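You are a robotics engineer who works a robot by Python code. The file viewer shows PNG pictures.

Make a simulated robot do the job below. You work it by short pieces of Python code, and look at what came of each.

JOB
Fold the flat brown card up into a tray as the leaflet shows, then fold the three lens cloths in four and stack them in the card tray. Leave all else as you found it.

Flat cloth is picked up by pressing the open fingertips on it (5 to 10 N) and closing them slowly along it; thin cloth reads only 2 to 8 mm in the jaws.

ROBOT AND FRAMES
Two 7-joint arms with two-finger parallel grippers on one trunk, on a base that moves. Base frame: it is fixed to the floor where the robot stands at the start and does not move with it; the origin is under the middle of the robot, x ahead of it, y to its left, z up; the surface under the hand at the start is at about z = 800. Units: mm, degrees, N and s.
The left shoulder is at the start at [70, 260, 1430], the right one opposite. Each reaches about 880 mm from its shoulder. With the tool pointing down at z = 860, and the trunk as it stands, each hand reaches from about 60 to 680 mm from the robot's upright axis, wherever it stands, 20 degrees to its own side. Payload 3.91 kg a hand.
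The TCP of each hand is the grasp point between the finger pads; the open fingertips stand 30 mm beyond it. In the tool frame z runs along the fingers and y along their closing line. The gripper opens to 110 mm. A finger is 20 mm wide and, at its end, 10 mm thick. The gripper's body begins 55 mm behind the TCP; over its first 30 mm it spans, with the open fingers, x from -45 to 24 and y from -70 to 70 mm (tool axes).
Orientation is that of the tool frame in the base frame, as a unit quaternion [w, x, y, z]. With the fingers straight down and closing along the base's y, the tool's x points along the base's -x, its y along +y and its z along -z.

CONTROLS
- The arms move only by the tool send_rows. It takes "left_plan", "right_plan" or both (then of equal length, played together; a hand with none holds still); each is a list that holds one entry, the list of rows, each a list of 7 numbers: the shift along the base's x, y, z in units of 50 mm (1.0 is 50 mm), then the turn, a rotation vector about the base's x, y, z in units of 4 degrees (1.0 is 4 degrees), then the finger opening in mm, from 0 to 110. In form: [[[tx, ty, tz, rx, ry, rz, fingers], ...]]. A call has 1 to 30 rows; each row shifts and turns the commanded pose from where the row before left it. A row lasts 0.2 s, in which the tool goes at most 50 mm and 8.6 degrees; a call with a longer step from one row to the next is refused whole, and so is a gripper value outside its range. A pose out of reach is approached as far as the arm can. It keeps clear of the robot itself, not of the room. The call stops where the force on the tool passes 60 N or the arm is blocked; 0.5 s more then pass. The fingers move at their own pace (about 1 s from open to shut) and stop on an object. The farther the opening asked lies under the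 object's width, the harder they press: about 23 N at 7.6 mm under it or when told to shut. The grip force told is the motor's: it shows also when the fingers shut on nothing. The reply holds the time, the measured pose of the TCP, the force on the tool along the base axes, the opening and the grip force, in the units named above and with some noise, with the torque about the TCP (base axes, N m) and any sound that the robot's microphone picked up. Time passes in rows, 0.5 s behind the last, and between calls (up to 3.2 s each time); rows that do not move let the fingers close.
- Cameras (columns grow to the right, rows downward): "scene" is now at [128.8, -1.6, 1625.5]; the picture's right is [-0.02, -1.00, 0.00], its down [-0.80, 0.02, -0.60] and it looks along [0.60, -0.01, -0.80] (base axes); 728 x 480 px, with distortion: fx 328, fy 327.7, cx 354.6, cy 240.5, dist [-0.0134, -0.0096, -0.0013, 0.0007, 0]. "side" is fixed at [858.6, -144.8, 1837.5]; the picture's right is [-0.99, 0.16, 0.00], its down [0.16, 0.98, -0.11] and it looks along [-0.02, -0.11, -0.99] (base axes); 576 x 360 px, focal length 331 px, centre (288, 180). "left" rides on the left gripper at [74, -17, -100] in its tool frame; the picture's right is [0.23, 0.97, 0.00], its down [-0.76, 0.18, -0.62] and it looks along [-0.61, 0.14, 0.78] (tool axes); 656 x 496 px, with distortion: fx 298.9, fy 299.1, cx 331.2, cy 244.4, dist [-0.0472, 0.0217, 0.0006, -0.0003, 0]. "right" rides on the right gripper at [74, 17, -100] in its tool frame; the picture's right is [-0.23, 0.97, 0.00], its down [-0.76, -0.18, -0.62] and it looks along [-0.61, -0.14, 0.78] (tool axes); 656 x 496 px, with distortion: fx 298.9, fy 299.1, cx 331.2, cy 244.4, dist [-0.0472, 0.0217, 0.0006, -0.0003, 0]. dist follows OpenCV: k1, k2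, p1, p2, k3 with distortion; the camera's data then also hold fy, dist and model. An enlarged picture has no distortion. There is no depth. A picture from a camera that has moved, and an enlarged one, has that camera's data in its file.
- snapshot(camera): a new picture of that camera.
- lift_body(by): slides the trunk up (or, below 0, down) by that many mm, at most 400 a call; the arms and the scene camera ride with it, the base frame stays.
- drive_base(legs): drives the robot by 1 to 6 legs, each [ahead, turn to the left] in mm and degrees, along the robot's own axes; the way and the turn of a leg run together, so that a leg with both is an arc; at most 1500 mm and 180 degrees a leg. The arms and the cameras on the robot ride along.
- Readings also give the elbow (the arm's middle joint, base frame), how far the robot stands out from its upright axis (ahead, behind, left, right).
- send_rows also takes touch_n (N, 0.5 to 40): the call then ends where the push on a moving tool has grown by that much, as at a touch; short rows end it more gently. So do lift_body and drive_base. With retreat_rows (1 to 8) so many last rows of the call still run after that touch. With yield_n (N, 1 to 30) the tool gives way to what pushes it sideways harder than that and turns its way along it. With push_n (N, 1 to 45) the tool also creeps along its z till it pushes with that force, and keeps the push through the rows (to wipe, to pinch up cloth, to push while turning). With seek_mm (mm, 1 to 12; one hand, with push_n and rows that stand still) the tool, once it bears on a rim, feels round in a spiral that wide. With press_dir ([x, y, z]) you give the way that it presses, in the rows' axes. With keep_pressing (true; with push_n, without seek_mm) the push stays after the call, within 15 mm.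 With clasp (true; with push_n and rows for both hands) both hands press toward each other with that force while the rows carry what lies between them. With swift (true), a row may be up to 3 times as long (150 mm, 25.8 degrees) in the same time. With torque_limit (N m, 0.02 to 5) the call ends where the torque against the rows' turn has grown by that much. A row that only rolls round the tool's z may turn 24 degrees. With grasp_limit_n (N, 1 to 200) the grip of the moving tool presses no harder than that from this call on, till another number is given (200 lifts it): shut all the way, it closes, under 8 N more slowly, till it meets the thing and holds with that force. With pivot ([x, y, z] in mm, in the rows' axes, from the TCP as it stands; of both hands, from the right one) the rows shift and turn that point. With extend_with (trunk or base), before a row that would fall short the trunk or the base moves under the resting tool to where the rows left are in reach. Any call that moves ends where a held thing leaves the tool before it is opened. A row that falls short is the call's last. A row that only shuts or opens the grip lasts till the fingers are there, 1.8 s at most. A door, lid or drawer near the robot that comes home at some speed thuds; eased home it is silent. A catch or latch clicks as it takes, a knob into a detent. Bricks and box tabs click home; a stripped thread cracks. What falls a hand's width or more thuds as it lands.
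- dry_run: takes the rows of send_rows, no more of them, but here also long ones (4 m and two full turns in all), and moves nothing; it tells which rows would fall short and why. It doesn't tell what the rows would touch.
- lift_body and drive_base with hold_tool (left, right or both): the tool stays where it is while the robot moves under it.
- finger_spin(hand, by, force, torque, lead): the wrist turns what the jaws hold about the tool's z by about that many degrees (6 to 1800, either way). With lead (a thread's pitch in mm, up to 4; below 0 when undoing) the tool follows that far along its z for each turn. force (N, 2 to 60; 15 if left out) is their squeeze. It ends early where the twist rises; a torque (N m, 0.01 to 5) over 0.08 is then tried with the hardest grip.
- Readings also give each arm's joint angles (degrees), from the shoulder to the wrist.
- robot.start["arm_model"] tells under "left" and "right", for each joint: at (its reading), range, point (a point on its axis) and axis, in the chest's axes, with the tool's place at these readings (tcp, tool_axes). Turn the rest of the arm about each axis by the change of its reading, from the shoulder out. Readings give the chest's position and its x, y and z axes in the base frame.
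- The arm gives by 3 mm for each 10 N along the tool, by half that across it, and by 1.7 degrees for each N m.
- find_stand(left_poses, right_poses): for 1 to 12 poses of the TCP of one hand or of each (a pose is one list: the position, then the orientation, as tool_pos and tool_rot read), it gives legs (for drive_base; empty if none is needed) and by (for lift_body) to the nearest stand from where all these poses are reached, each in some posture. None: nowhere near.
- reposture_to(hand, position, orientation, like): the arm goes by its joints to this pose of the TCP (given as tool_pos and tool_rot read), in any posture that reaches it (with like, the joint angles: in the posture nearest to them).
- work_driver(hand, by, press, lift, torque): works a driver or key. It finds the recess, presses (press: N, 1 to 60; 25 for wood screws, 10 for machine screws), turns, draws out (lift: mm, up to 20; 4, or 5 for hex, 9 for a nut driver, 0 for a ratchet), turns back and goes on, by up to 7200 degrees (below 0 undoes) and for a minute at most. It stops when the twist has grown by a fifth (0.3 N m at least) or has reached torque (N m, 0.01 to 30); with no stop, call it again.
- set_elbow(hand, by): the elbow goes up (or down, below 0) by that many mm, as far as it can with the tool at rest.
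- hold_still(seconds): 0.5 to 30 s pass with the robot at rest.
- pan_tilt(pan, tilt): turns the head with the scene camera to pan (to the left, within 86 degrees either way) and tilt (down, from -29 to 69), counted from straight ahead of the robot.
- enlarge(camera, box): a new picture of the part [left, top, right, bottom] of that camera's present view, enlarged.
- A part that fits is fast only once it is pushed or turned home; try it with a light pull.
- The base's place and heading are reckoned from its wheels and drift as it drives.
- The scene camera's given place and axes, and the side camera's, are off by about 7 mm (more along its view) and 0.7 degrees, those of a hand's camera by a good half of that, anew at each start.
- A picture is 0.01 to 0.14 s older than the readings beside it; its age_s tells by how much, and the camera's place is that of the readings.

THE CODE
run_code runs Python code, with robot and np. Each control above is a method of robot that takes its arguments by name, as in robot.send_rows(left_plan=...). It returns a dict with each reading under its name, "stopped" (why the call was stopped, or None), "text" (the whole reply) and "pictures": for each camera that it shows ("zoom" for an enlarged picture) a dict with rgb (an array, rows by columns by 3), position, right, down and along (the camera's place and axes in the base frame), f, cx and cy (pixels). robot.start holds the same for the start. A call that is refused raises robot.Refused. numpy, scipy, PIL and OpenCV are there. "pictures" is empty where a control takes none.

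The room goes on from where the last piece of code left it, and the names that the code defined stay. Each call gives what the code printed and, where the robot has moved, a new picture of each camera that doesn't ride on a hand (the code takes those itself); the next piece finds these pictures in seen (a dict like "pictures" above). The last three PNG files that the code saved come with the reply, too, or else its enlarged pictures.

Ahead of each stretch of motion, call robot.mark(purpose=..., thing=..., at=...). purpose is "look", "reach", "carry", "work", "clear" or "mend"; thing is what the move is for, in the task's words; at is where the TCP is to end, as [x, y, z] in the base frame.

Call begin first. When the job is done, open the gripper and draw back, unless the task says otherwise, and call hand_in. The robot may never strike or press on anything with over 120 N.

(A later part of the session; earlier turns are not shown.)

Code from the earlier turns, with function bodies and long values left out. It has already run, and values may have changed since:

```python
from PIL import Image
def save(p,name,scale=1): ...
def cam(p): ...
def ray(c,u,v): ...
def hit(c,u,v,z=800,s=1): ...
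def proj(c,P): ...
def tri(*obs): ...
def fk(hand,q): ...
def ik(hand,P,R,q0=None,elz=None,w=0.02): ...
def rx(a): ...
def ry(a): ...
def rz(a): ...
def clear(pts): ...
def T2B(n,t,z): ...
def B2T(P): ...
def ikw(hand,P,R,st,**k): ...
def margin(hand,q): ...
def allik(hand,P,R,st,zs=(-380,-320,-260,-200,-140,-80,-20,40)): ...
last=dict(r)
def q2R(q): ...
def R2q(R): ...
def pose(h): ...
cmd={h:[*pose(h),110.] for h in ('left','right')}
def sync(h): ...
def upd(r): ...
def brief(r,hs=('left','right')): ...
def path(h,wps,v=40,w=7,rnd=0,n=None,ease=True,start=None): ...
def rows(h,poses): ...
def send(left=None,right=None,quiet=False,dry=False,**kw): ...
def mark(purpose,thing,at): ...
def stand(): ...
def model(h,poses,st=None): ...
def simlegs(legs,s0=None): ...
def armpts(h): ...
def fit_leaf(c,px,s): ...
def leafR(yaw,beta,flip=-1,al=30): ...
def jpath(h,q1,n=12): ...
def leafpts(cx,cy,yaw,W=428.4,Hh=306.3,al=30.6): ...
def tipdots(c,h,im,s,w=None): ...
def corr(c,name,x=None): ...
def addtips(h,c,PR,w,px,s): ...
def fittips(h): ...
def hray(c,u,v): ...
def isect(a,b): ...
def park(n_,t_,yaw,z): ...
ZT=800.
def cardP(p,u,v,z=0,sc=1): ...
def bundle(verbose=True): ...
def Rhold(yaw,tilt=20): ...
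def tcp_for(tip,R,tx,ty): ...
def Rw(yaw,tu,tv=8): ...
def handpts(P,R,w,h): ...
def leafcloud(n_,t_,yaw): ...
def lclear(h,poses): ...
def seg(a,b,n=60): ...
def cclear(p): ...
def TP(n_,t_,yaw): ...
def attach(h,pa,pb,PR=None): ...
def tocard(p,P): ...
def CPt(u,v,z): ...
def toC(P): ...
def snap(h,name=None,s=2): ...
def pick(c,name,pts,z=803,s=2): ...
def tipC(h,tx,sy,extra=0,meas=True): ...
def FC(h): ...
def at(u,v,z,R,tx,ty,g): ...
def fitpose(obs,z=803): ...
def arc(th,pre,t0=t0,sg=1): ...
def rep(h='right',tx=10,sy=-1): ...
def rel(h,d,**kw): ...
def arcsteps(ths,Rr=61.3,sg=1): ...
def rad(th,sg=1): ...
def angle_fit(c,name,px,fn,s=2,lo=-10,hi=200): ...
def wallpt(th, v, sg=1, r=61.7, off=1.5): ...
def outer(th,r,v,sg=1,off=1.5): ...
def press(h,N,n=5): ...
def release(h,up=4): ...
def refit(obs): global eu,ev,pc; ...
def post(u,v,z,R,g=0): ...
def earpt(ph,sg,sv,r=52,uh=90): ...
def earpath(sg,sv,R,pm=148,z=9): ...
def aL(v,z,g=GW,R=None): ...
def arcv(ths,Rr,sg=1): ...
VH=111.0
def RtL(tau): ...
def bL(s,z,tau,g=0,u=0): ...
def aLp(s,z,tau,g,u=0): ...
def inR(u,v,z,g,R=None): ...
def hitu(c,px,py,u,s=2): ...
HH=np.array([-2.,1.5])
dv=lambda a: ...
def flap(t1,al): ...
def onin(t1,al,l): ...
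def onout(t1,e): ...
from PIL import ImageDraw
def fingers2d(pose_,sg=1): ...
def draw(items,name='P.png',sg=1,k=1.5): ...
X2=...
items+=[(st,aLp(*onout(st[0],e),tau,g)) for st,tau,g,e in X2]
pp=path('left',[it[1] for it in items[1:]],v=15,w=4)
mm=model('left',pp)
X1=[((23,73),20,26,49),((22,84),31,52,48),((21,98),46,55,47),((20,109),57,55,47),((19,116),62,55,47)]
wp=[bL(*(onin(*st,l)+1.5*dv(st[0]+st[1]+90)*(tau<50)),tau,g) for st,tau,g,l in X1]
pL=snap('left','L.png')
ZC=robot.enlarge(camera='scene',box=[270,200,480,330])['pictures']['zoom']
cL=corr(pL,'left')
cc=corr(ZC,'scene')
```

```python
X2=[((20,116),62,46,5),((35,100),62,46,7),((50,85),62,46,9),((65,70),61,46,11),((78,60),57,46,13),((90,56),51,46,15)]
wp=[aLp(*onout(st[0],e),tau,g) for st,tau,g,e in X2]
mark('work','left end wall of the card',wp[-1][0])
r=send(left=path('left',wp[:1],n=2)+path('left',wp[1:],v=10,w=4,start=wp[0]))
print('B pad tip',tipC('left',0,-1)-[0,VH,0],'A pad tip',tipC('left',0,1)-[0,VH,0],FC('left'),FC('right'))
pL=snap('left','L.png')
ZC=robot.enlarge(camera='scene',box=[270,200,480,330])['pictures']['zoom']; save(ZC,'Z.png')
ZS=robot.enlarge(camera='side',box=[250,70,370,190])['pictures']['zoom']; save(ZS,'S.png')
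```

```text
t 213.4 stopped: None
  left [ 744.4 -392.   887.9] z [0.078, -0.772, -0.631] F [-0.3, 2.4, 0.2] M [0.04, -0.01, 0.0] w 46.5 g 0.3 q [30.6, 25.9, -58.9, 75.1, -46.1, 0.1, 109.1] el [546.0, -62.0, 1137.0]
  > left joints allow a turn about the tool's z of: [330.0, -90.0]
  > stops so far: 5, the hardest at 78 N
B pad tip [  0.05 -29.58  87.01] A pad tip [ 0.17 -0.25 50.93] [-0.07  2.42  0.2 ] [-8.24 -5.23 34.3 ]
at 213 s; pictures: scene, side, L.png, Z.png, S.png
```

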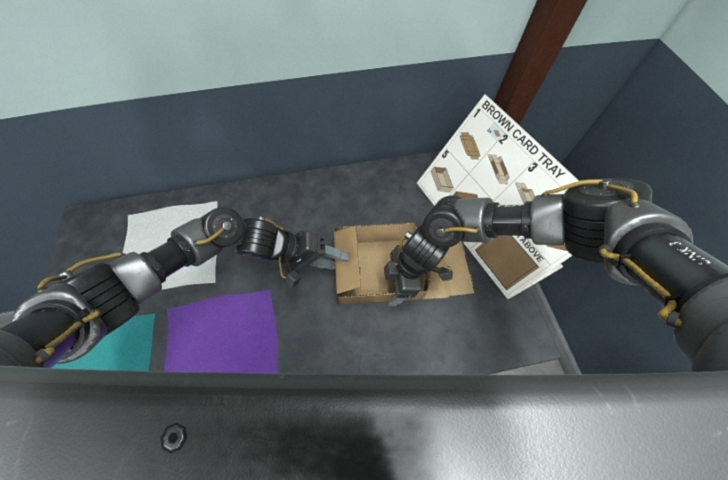

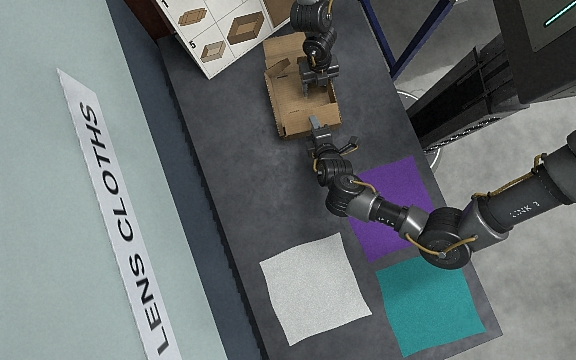

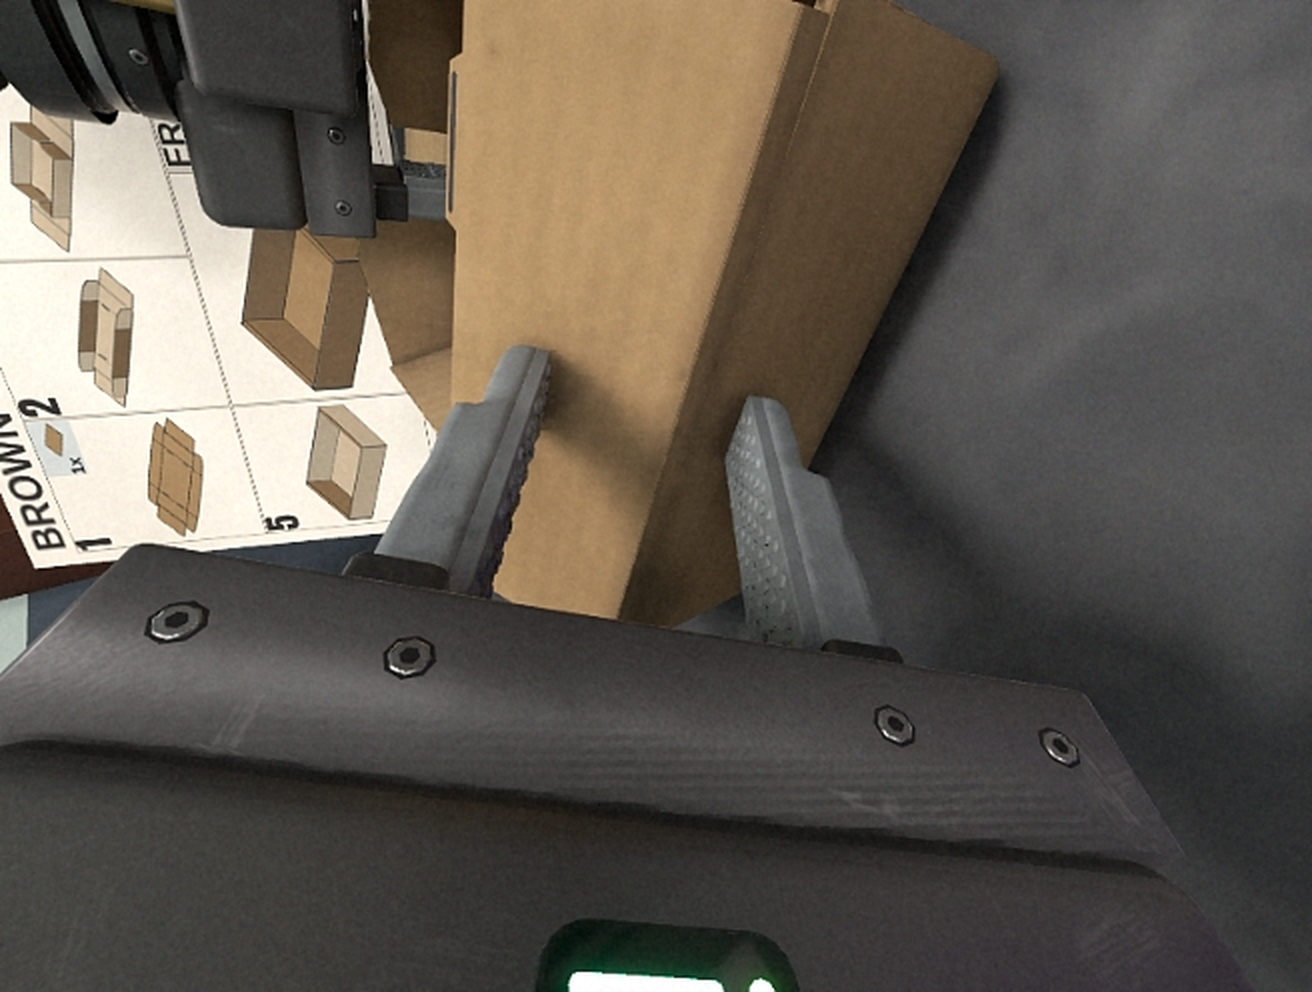

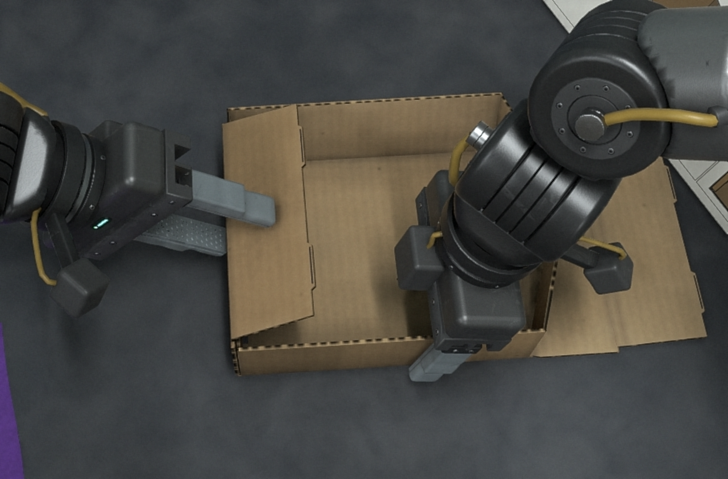

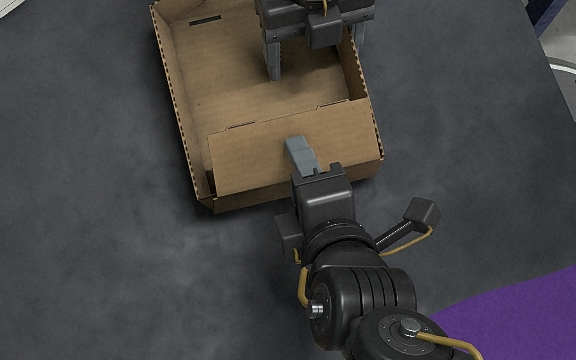

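```python
wp=[aLp(-1,47.5,38,46),aLp(-1,45,24,46),aLp(-1,40,11,42)]
mark('work','left end wall of the card',wp[-1][0])
r=send(left=path('left',wp,v=9,w=4.5))
print('B pad tip',tipC('left',0,-1)-[0,VH,0],'A pad tip',tipC('left',0,1)-[0,VH,0],FC('left'),FC('right'))
pL=snap('left','L.png');pR=snap('right','R.png')
ZC=robot.enlarge(camera='scene',box=[270,200,480,330])['pictures']['zoom']; save(ZC,'Z.png')
```

```text
t 216.5 stopped: None
  left [ 747.3 -416.1  881.3] z [0.023, -0.202, -0.979] F [-1.4, 3.5, 13.1] M [-0.22, 0.02, -0.02] w 43.5 g 1.6 q [44.0, 11.0, -70.0, 71.8, -68.9, -37.2, 135.2] el [625.0, -158.0, 1168.0]
  > left joints allow a turn about the tool's z of: [350.0, -90.0]
  > stops so far: 5, the hardest at 78 N
B pad tip [  0.64 -43.3   56.35] A pad tip [ 0.73 -0.71 47.51] [-1.06  3.62 13.1 ] [-6.33 -5.22 33.2 ]
at 217 s; pictures: scene, side, L.png, R.png, Z.png
```

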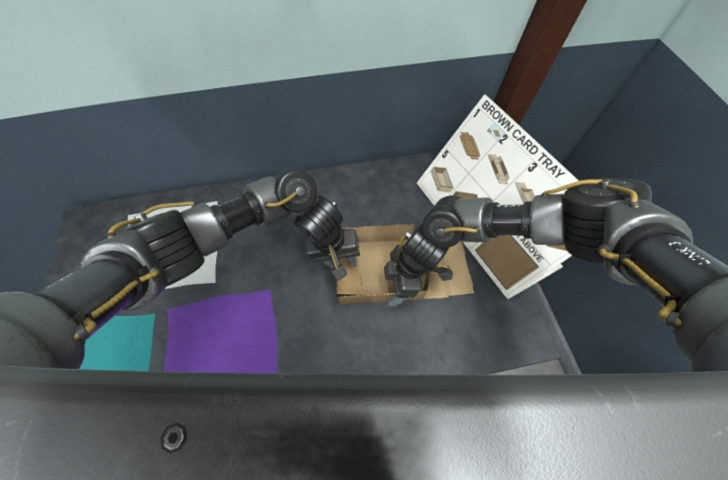

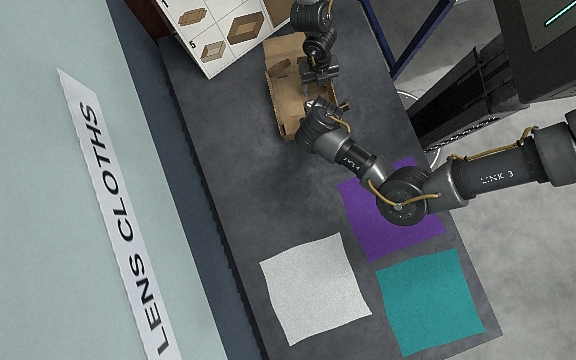

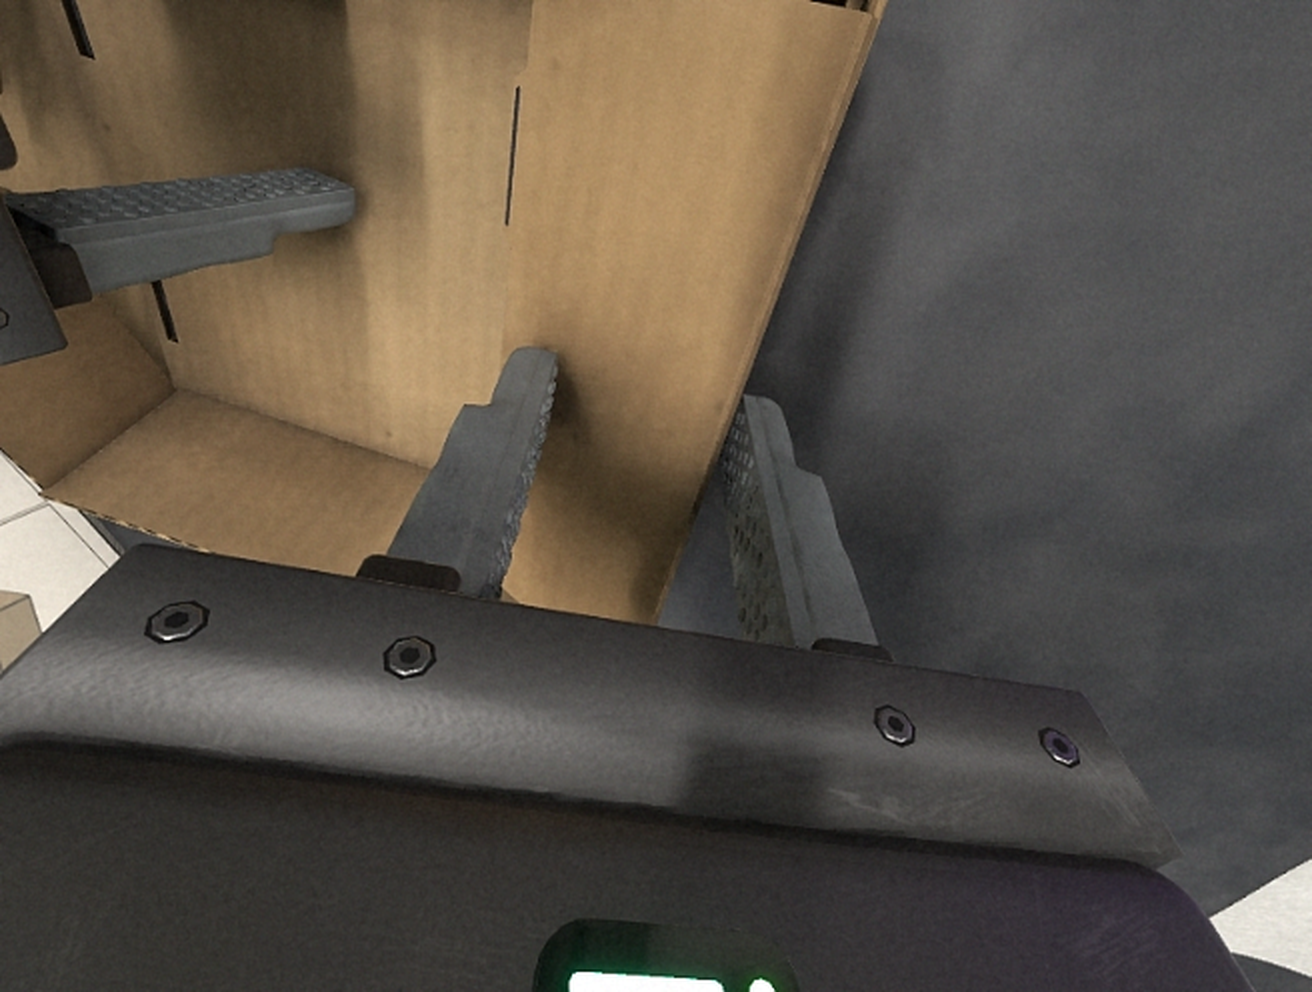

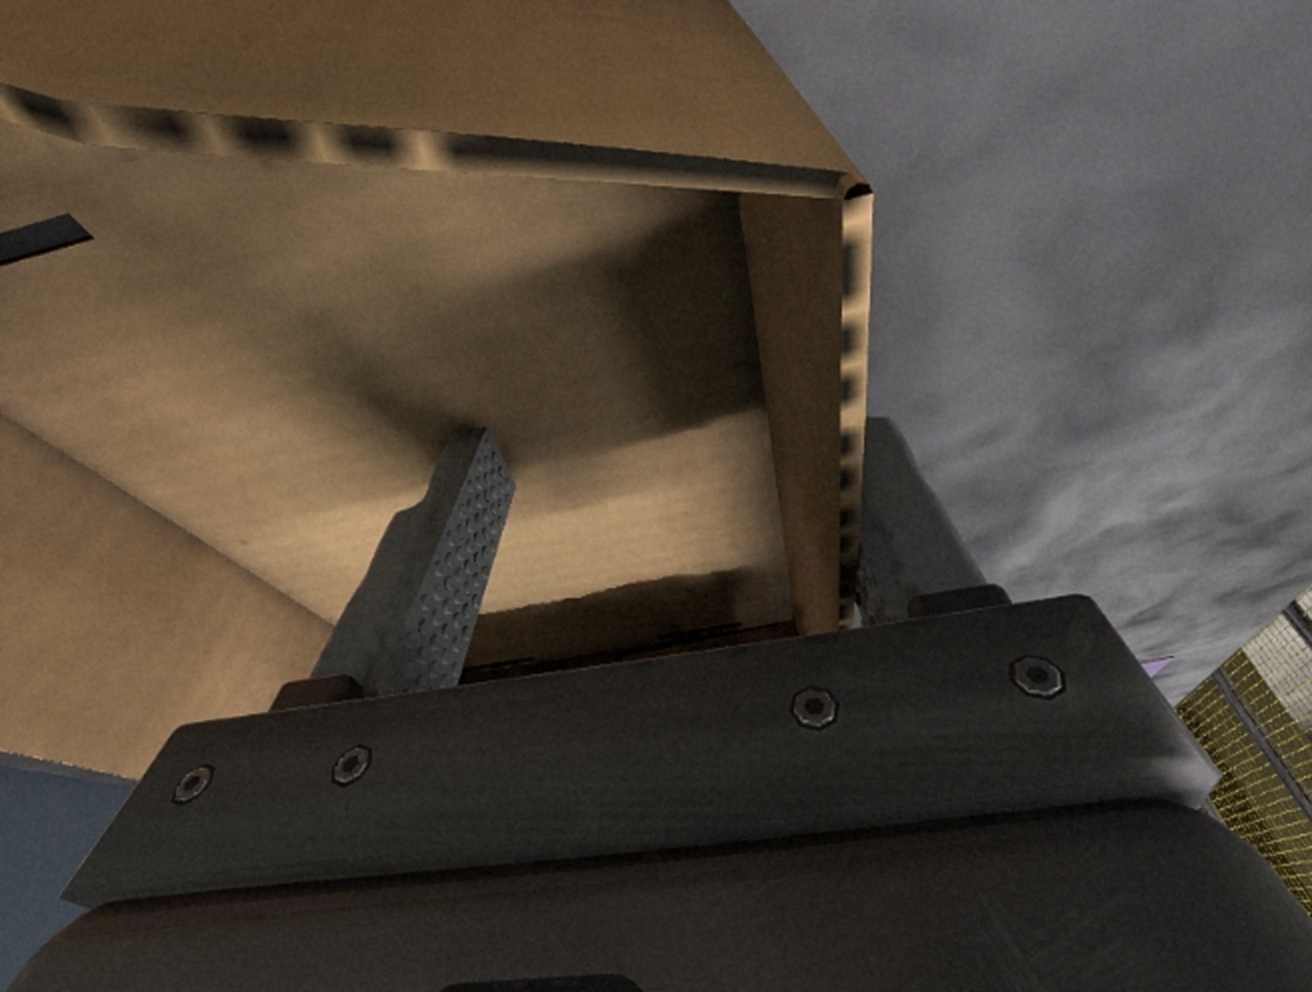

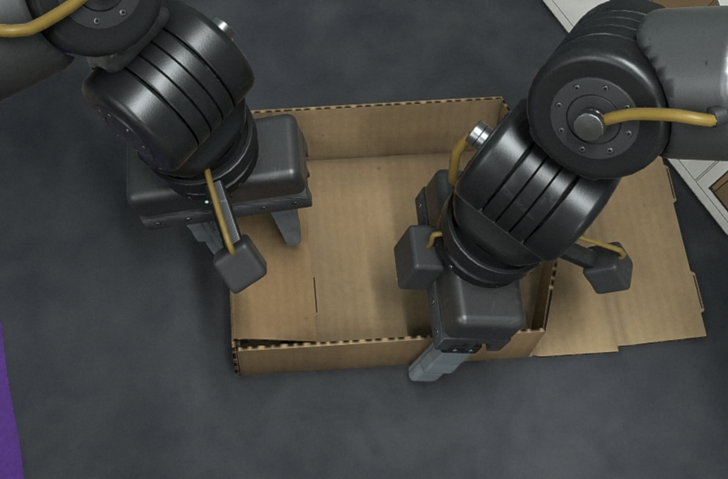

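```python
ZS=robot.enlarge(camera='side',box=[255,80,351,160])['pictures']['zoom']; save(ZS,'S.png',2)
z=robot.enlarge(camera='right',box=[200,270,440,360])['pictures']['zoom']
im=Image.fromarray((255*(z['rgb']/255.)**0.55).astype('uint8')).resize((z['rgb'].shape[1]*2,z['rgb'].shape[0]*2),Image.LANCZOS);im.save('R.png')
z=robot.enlarge(camera='scene',box=[320,215,410,315])['pictures']['zoom']; save(z,'Z.png',2)
cc=corr(ZC,'scene');print(toC(hit(cc,502,97,ZT+61,1)),toC(hit(cc,255,110,ZT+61,1)))
cL=corr(pL,'left');print('tab',hitu(cL,507,225,-29),hitu(cL,518,88,-62))
print('tip near',hitu(cc,318,342,-84,1),'c2 near',hitu(cc,234,338,-84,1))
```

```text
[ 100.04 -104.57   61.  ] [101.74  84.18  61.  ]
tab [-29.   -63.29  41.77] [-62.   -45.97  85.63]
tip near [-84.   -59.96  58.01] c2 near [-84.    -3.41  77.28]
at 217 s; pictures: S.png, R.png, Z.png
```

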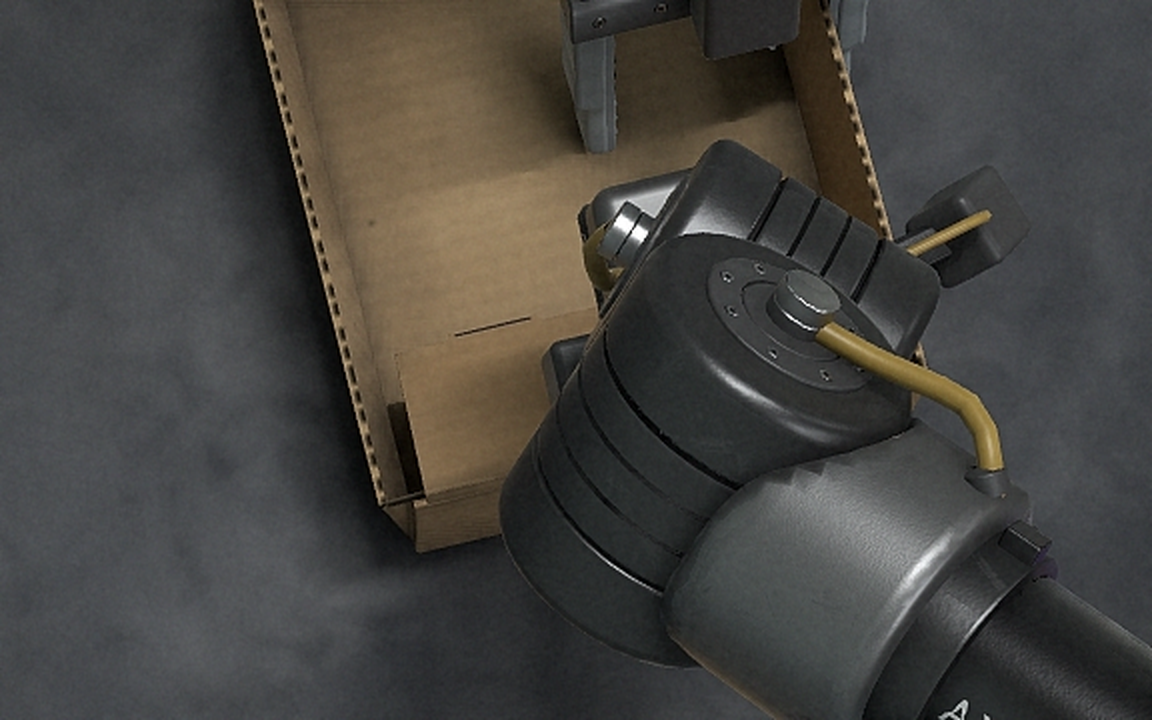

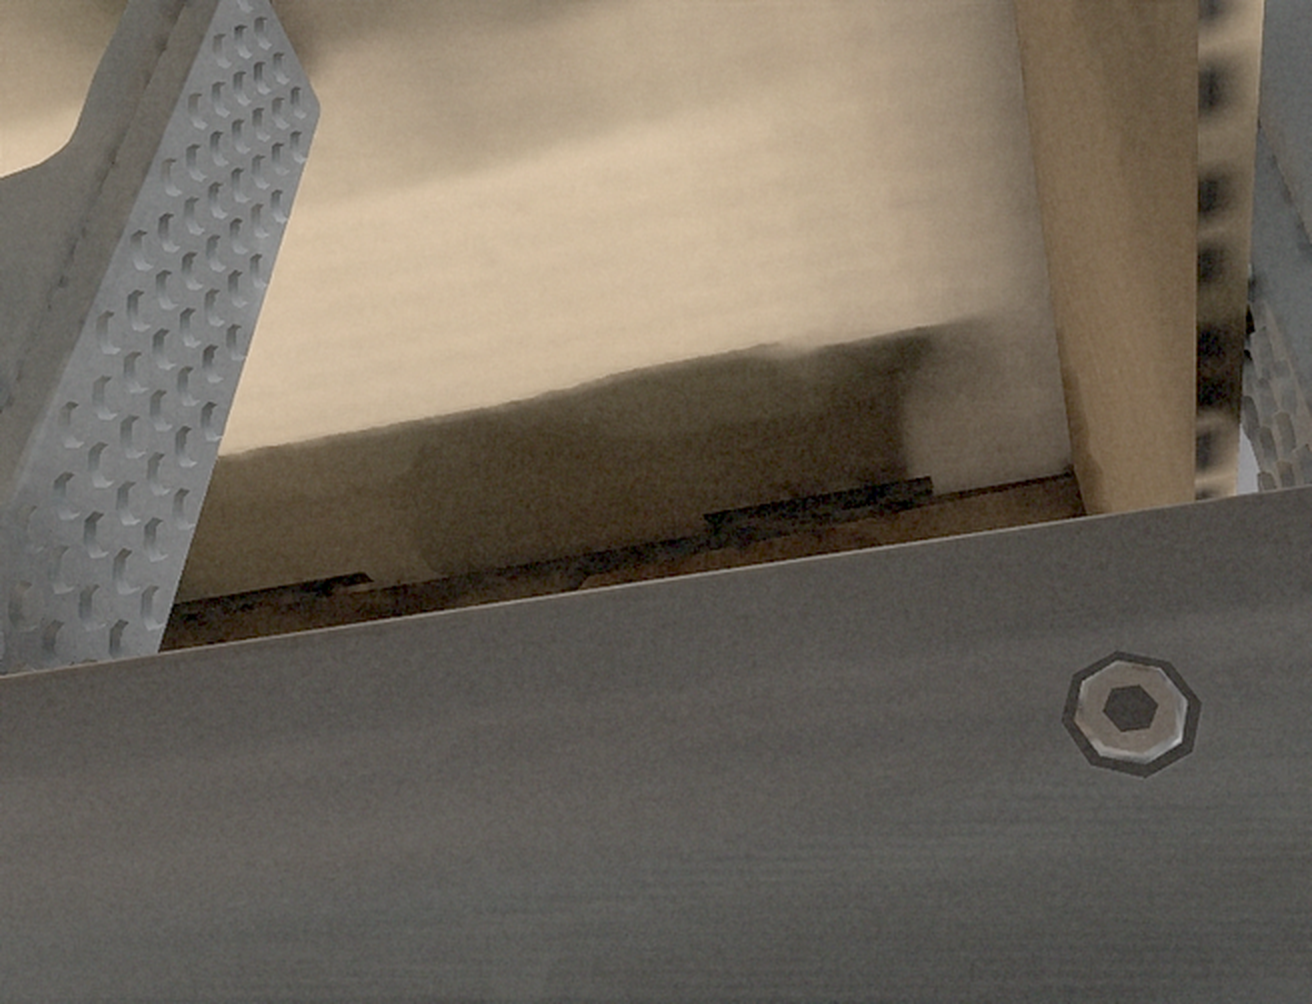

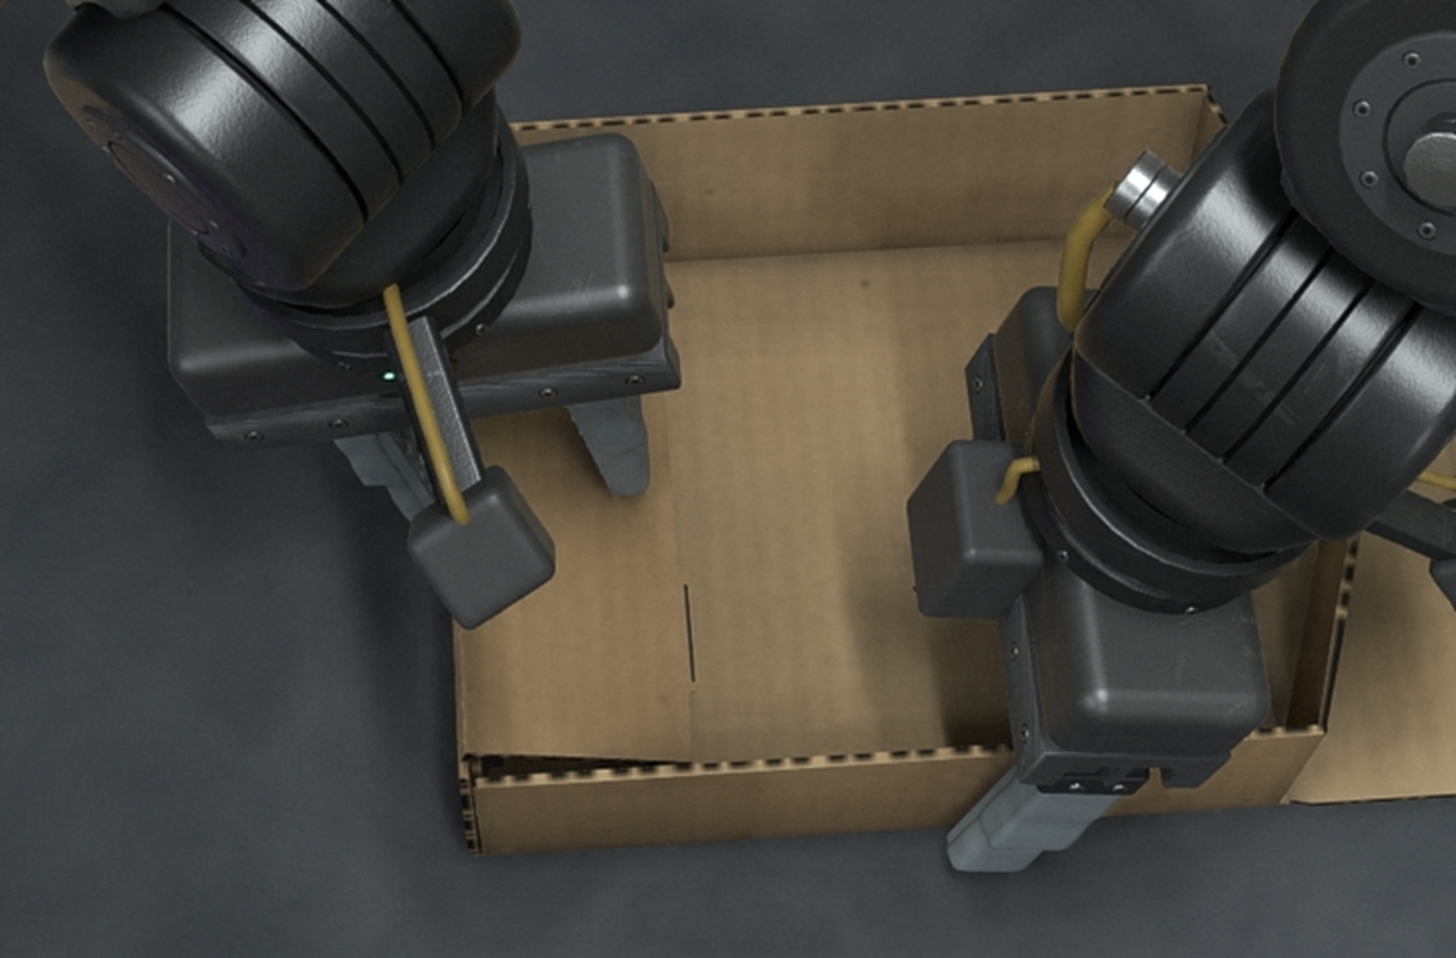

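```python
def farwall():
    z=robot.enlarge(camera='scene',box=[340,218,400,238])['pictures']['zoom'];c=corr(z,'scene');g=z['rgb'].astype(float);rb=g[...,0]-g[...,2];o=[]
    for x in (200,330,460):
        col=rb[:,x-25:x+25].mean(1);i=np.argmax(col>(col[:8].mean()+col[-30:].mean())/2);o.append(round(toC(hit(c,x,i,ZT+62,1))[0],1))
    return o,z
o,z0=farwall();print(o,z0['rgb'].shape)
r=upd(robot.hold_still(seconds=3));print(FC('left'),last['left_ft_torque'],tipC('left',0,-1)-[0,VH,0],FC('right'))
o,z=farwall();print(o);save(z,'Z.png')
z=robot.enlarge(camera='left',box=[380,0,470,68])['pictures']['zoom'];save(z,'L.png')
```

```text
[np.float64(101.4), np.float64(100.9), np.float64(100.7)] (479, 728, 3)
[0.36 1.67 3.  ] [0.05, -0.01, 0.0] [  0.6  -42.65  50.8 ] [-7.42 -5.11 33.7 ]
[np.float64(100.9), np.float64(100.4), np.float64(100.2)]
at 220 s; pictures: scene, side, Z.png, L.png
```

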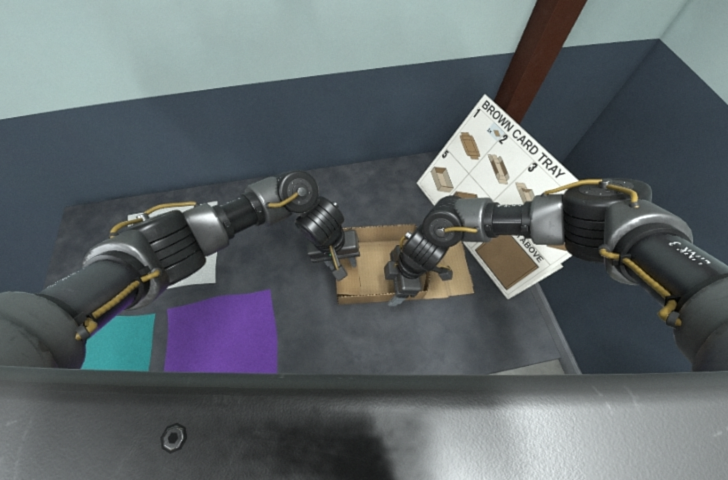

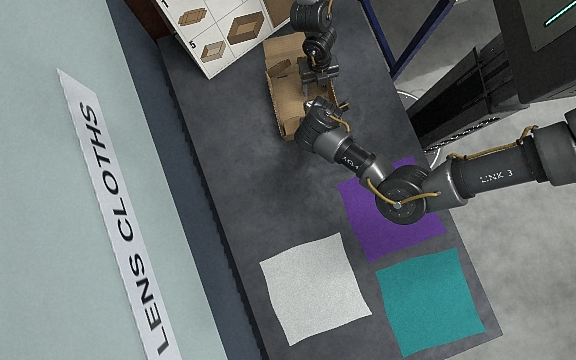

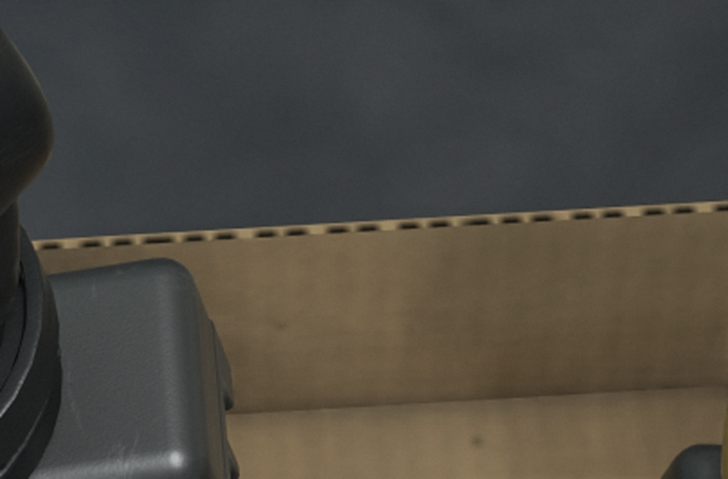

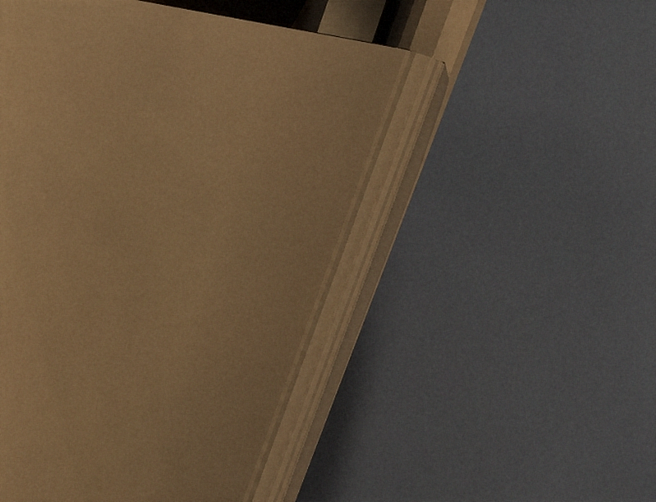

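```python
zl=robot.enlarge(camera='left',box=[350,0,470,90])['pictures']['zoom'];save(zl,'L.png',2)
c=corr(z,'left');print(z['rgb'].shape,toC(c['position'])-[0,VH,0])
for nm,(px,py),zz_ in [('ear in',(330,12),61),('ear out',(383,15),61),('wall top in',(428,12),63.5),('wall top out',(481,12),63.5),('c2 a',(411,52),72),('c2 b',(432,60),72.5),('c2 c',(446,66),72),('panel edge',(140,1),63)]:
    print(nm,toC(hit(c,px,py,ZT+zz_,1))-[0,VH,0])
print(tipC('left',0,1)-[0,VH,0],cmd['left'][0]-pose('left')[0])
ZS=robot.enlarge(camera='side',box=[275,110,315,146])['pictures']['zoom']; save(ZS,'S.png',2)
ZC=robot.enlarge(camera='scene',box=[328,278,372,308])['pictures']['zoom']; save(ZC,'Z.png',2)
```

```text
(502, 656, 3) [-73.83 -11.48 173.17]
ear in [-82.2   -5.95  61.  ]
ear out [-82.58  -3.9   61.  ]
wall top in [-82.85  -2.44  63.5 ]
wall top out [-83.3   -0.49  63.5 ]
c2 a [-80.98  -3.23  72.  ]
c2 b [-80.9   -2.46  72.5 ]
c2 c [-80.89  -1.86  72.  ]
panel edge [-80.71 -13.38  63.  ]
[ 0.68 -0.49 42.84] [-0.56  0.06 -2.84]
at 220 s; pictures: L.png, S.png, Z.png
```

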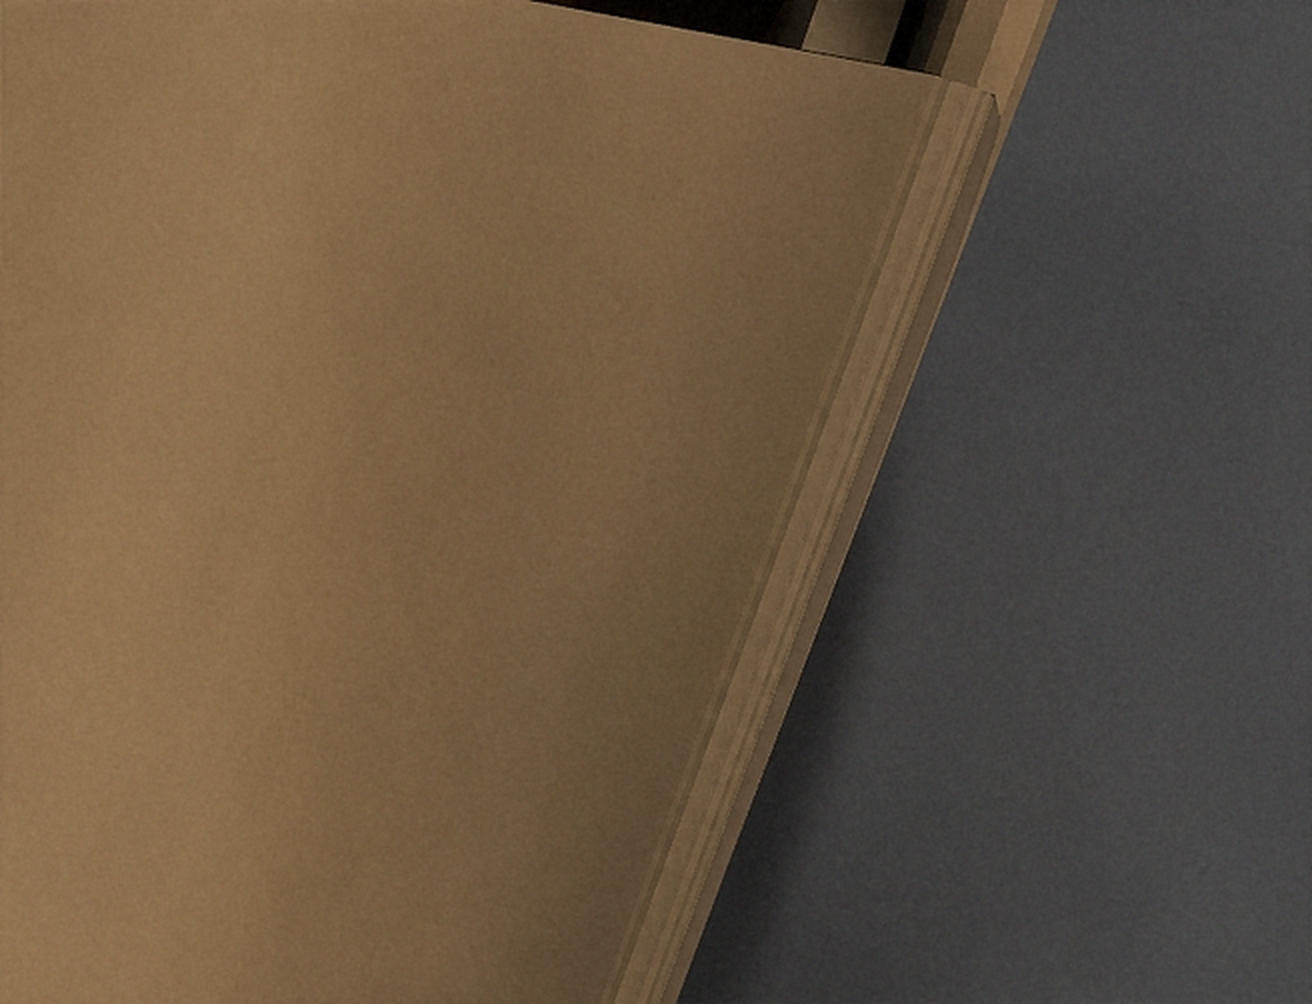

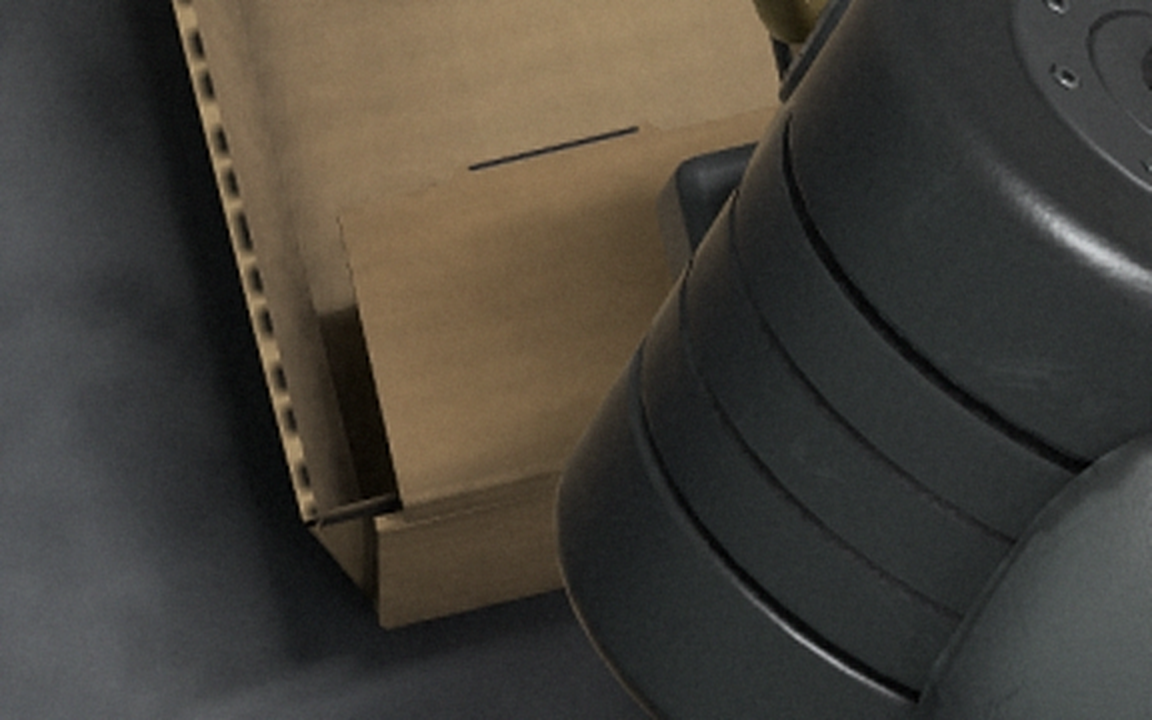

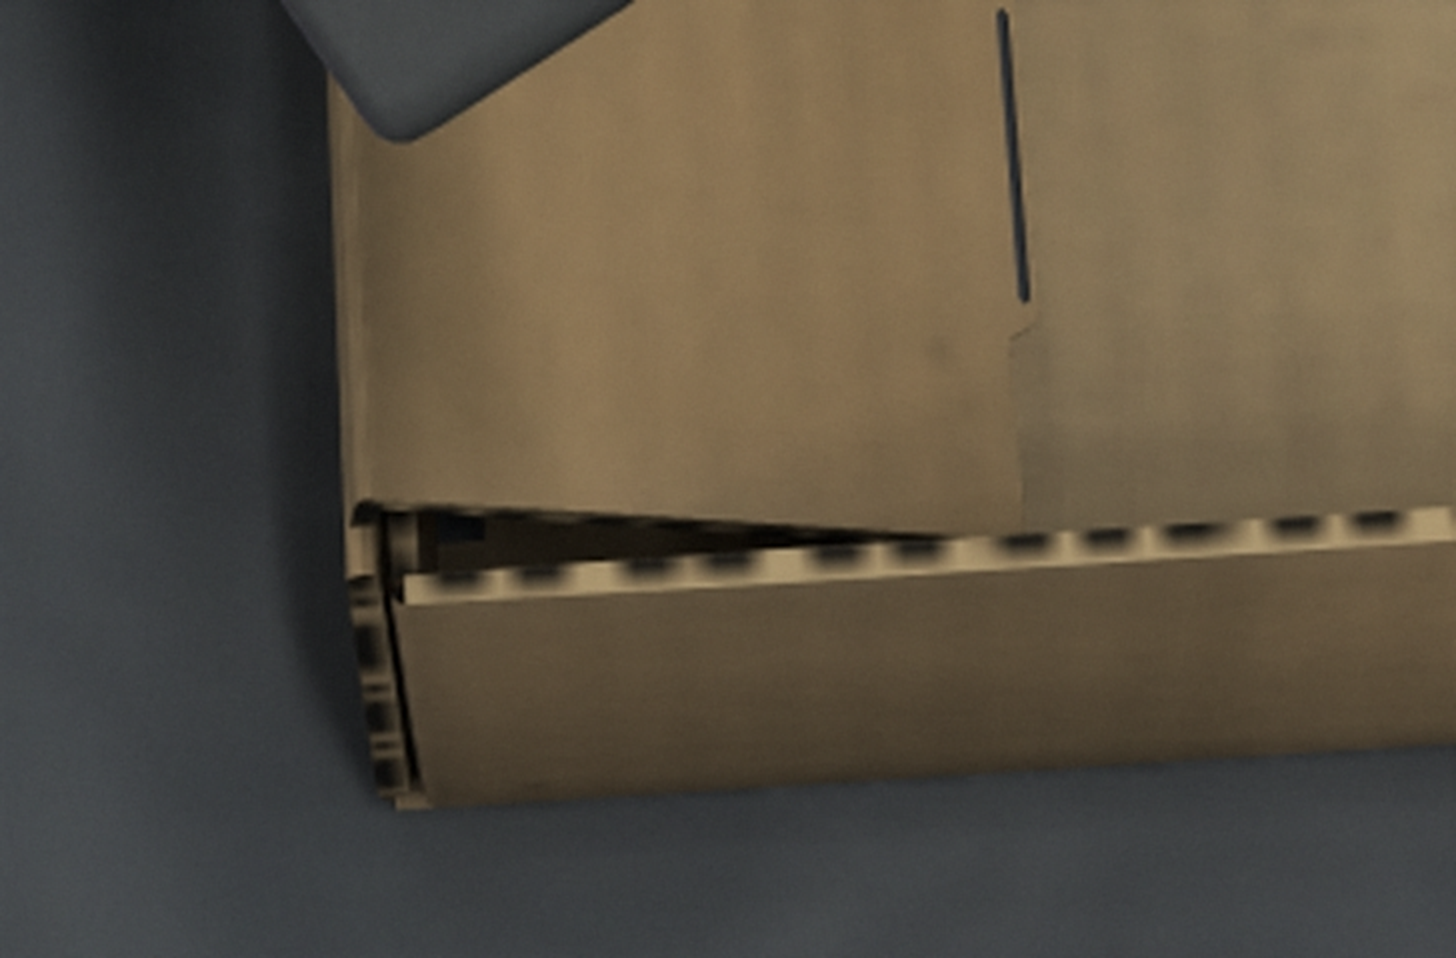

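```python
def cL_(s,z,tau,d=0,u=0):   # shut fingers, by the middle of their end face; d = how far past it the aim lies
    return post(u,VH+s-d*np.sin(np.radians(tau)),z-d*np.cos(np.radians(tau)),RtL(tau),0)
wp=[aLp(0,55,30,32),aLp(3,64,48,16),cL_(-4.9,68.3,55,-10)]
push=[cL_(-4.9,68.3,55,d) for d in (-10,-6,-2,2,5,7.5,9.5)]
mark('work','rim of the left end wall',cL_(-4.9,68.3,55)[0])
r=send(left=path('left',wp,v=10,w=5.5)+push)
print('face centre',tipC('left',0,0)-[0,VH,0],FC('left'),last['left_ft_torque'],FC('right'),farwall()[0])
pL=snap('left','L.png')
z=robot.enlarge(camera='left',box=[330,0,490,120])['pictures']['zoom'];save(z,'Lz.png',2)
ZC=robot.enlarge(camera='scene',box=[310,215,430,315])['pictures']['zoom']; save(ZC,'Z.png',2)
```

```text
t 223.9 stopped: None
  left [ 744.3 -382.5  890.8] z [0.081, -0.824, -0.56] F [-4.0, 12.8, 23.5] M [-0.37, 0.2, -0.14] w 0.0 g 16.1 q [29.8, 26.6, -57.7, 72.5, -45.7, 7.0, 106.2] el [541.0, -56.9, 1136.0]
  > left joints allow a turn about the tool's z of: [330.0, -100.0]
  > stops so far: 5, the hardest at 78 N
face centre [ 0.84 -7.02 73.99] [-2.75 13.12 23.5 ] [-0.37, 0.2, -0.14] [-4.86 -6.66 32.  ] [np.float64(100.5), np.float64(100.6), np.float64(100.4)]
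at 225 s; pictures: scene, side, L.png, Lz.png, Z.png
```

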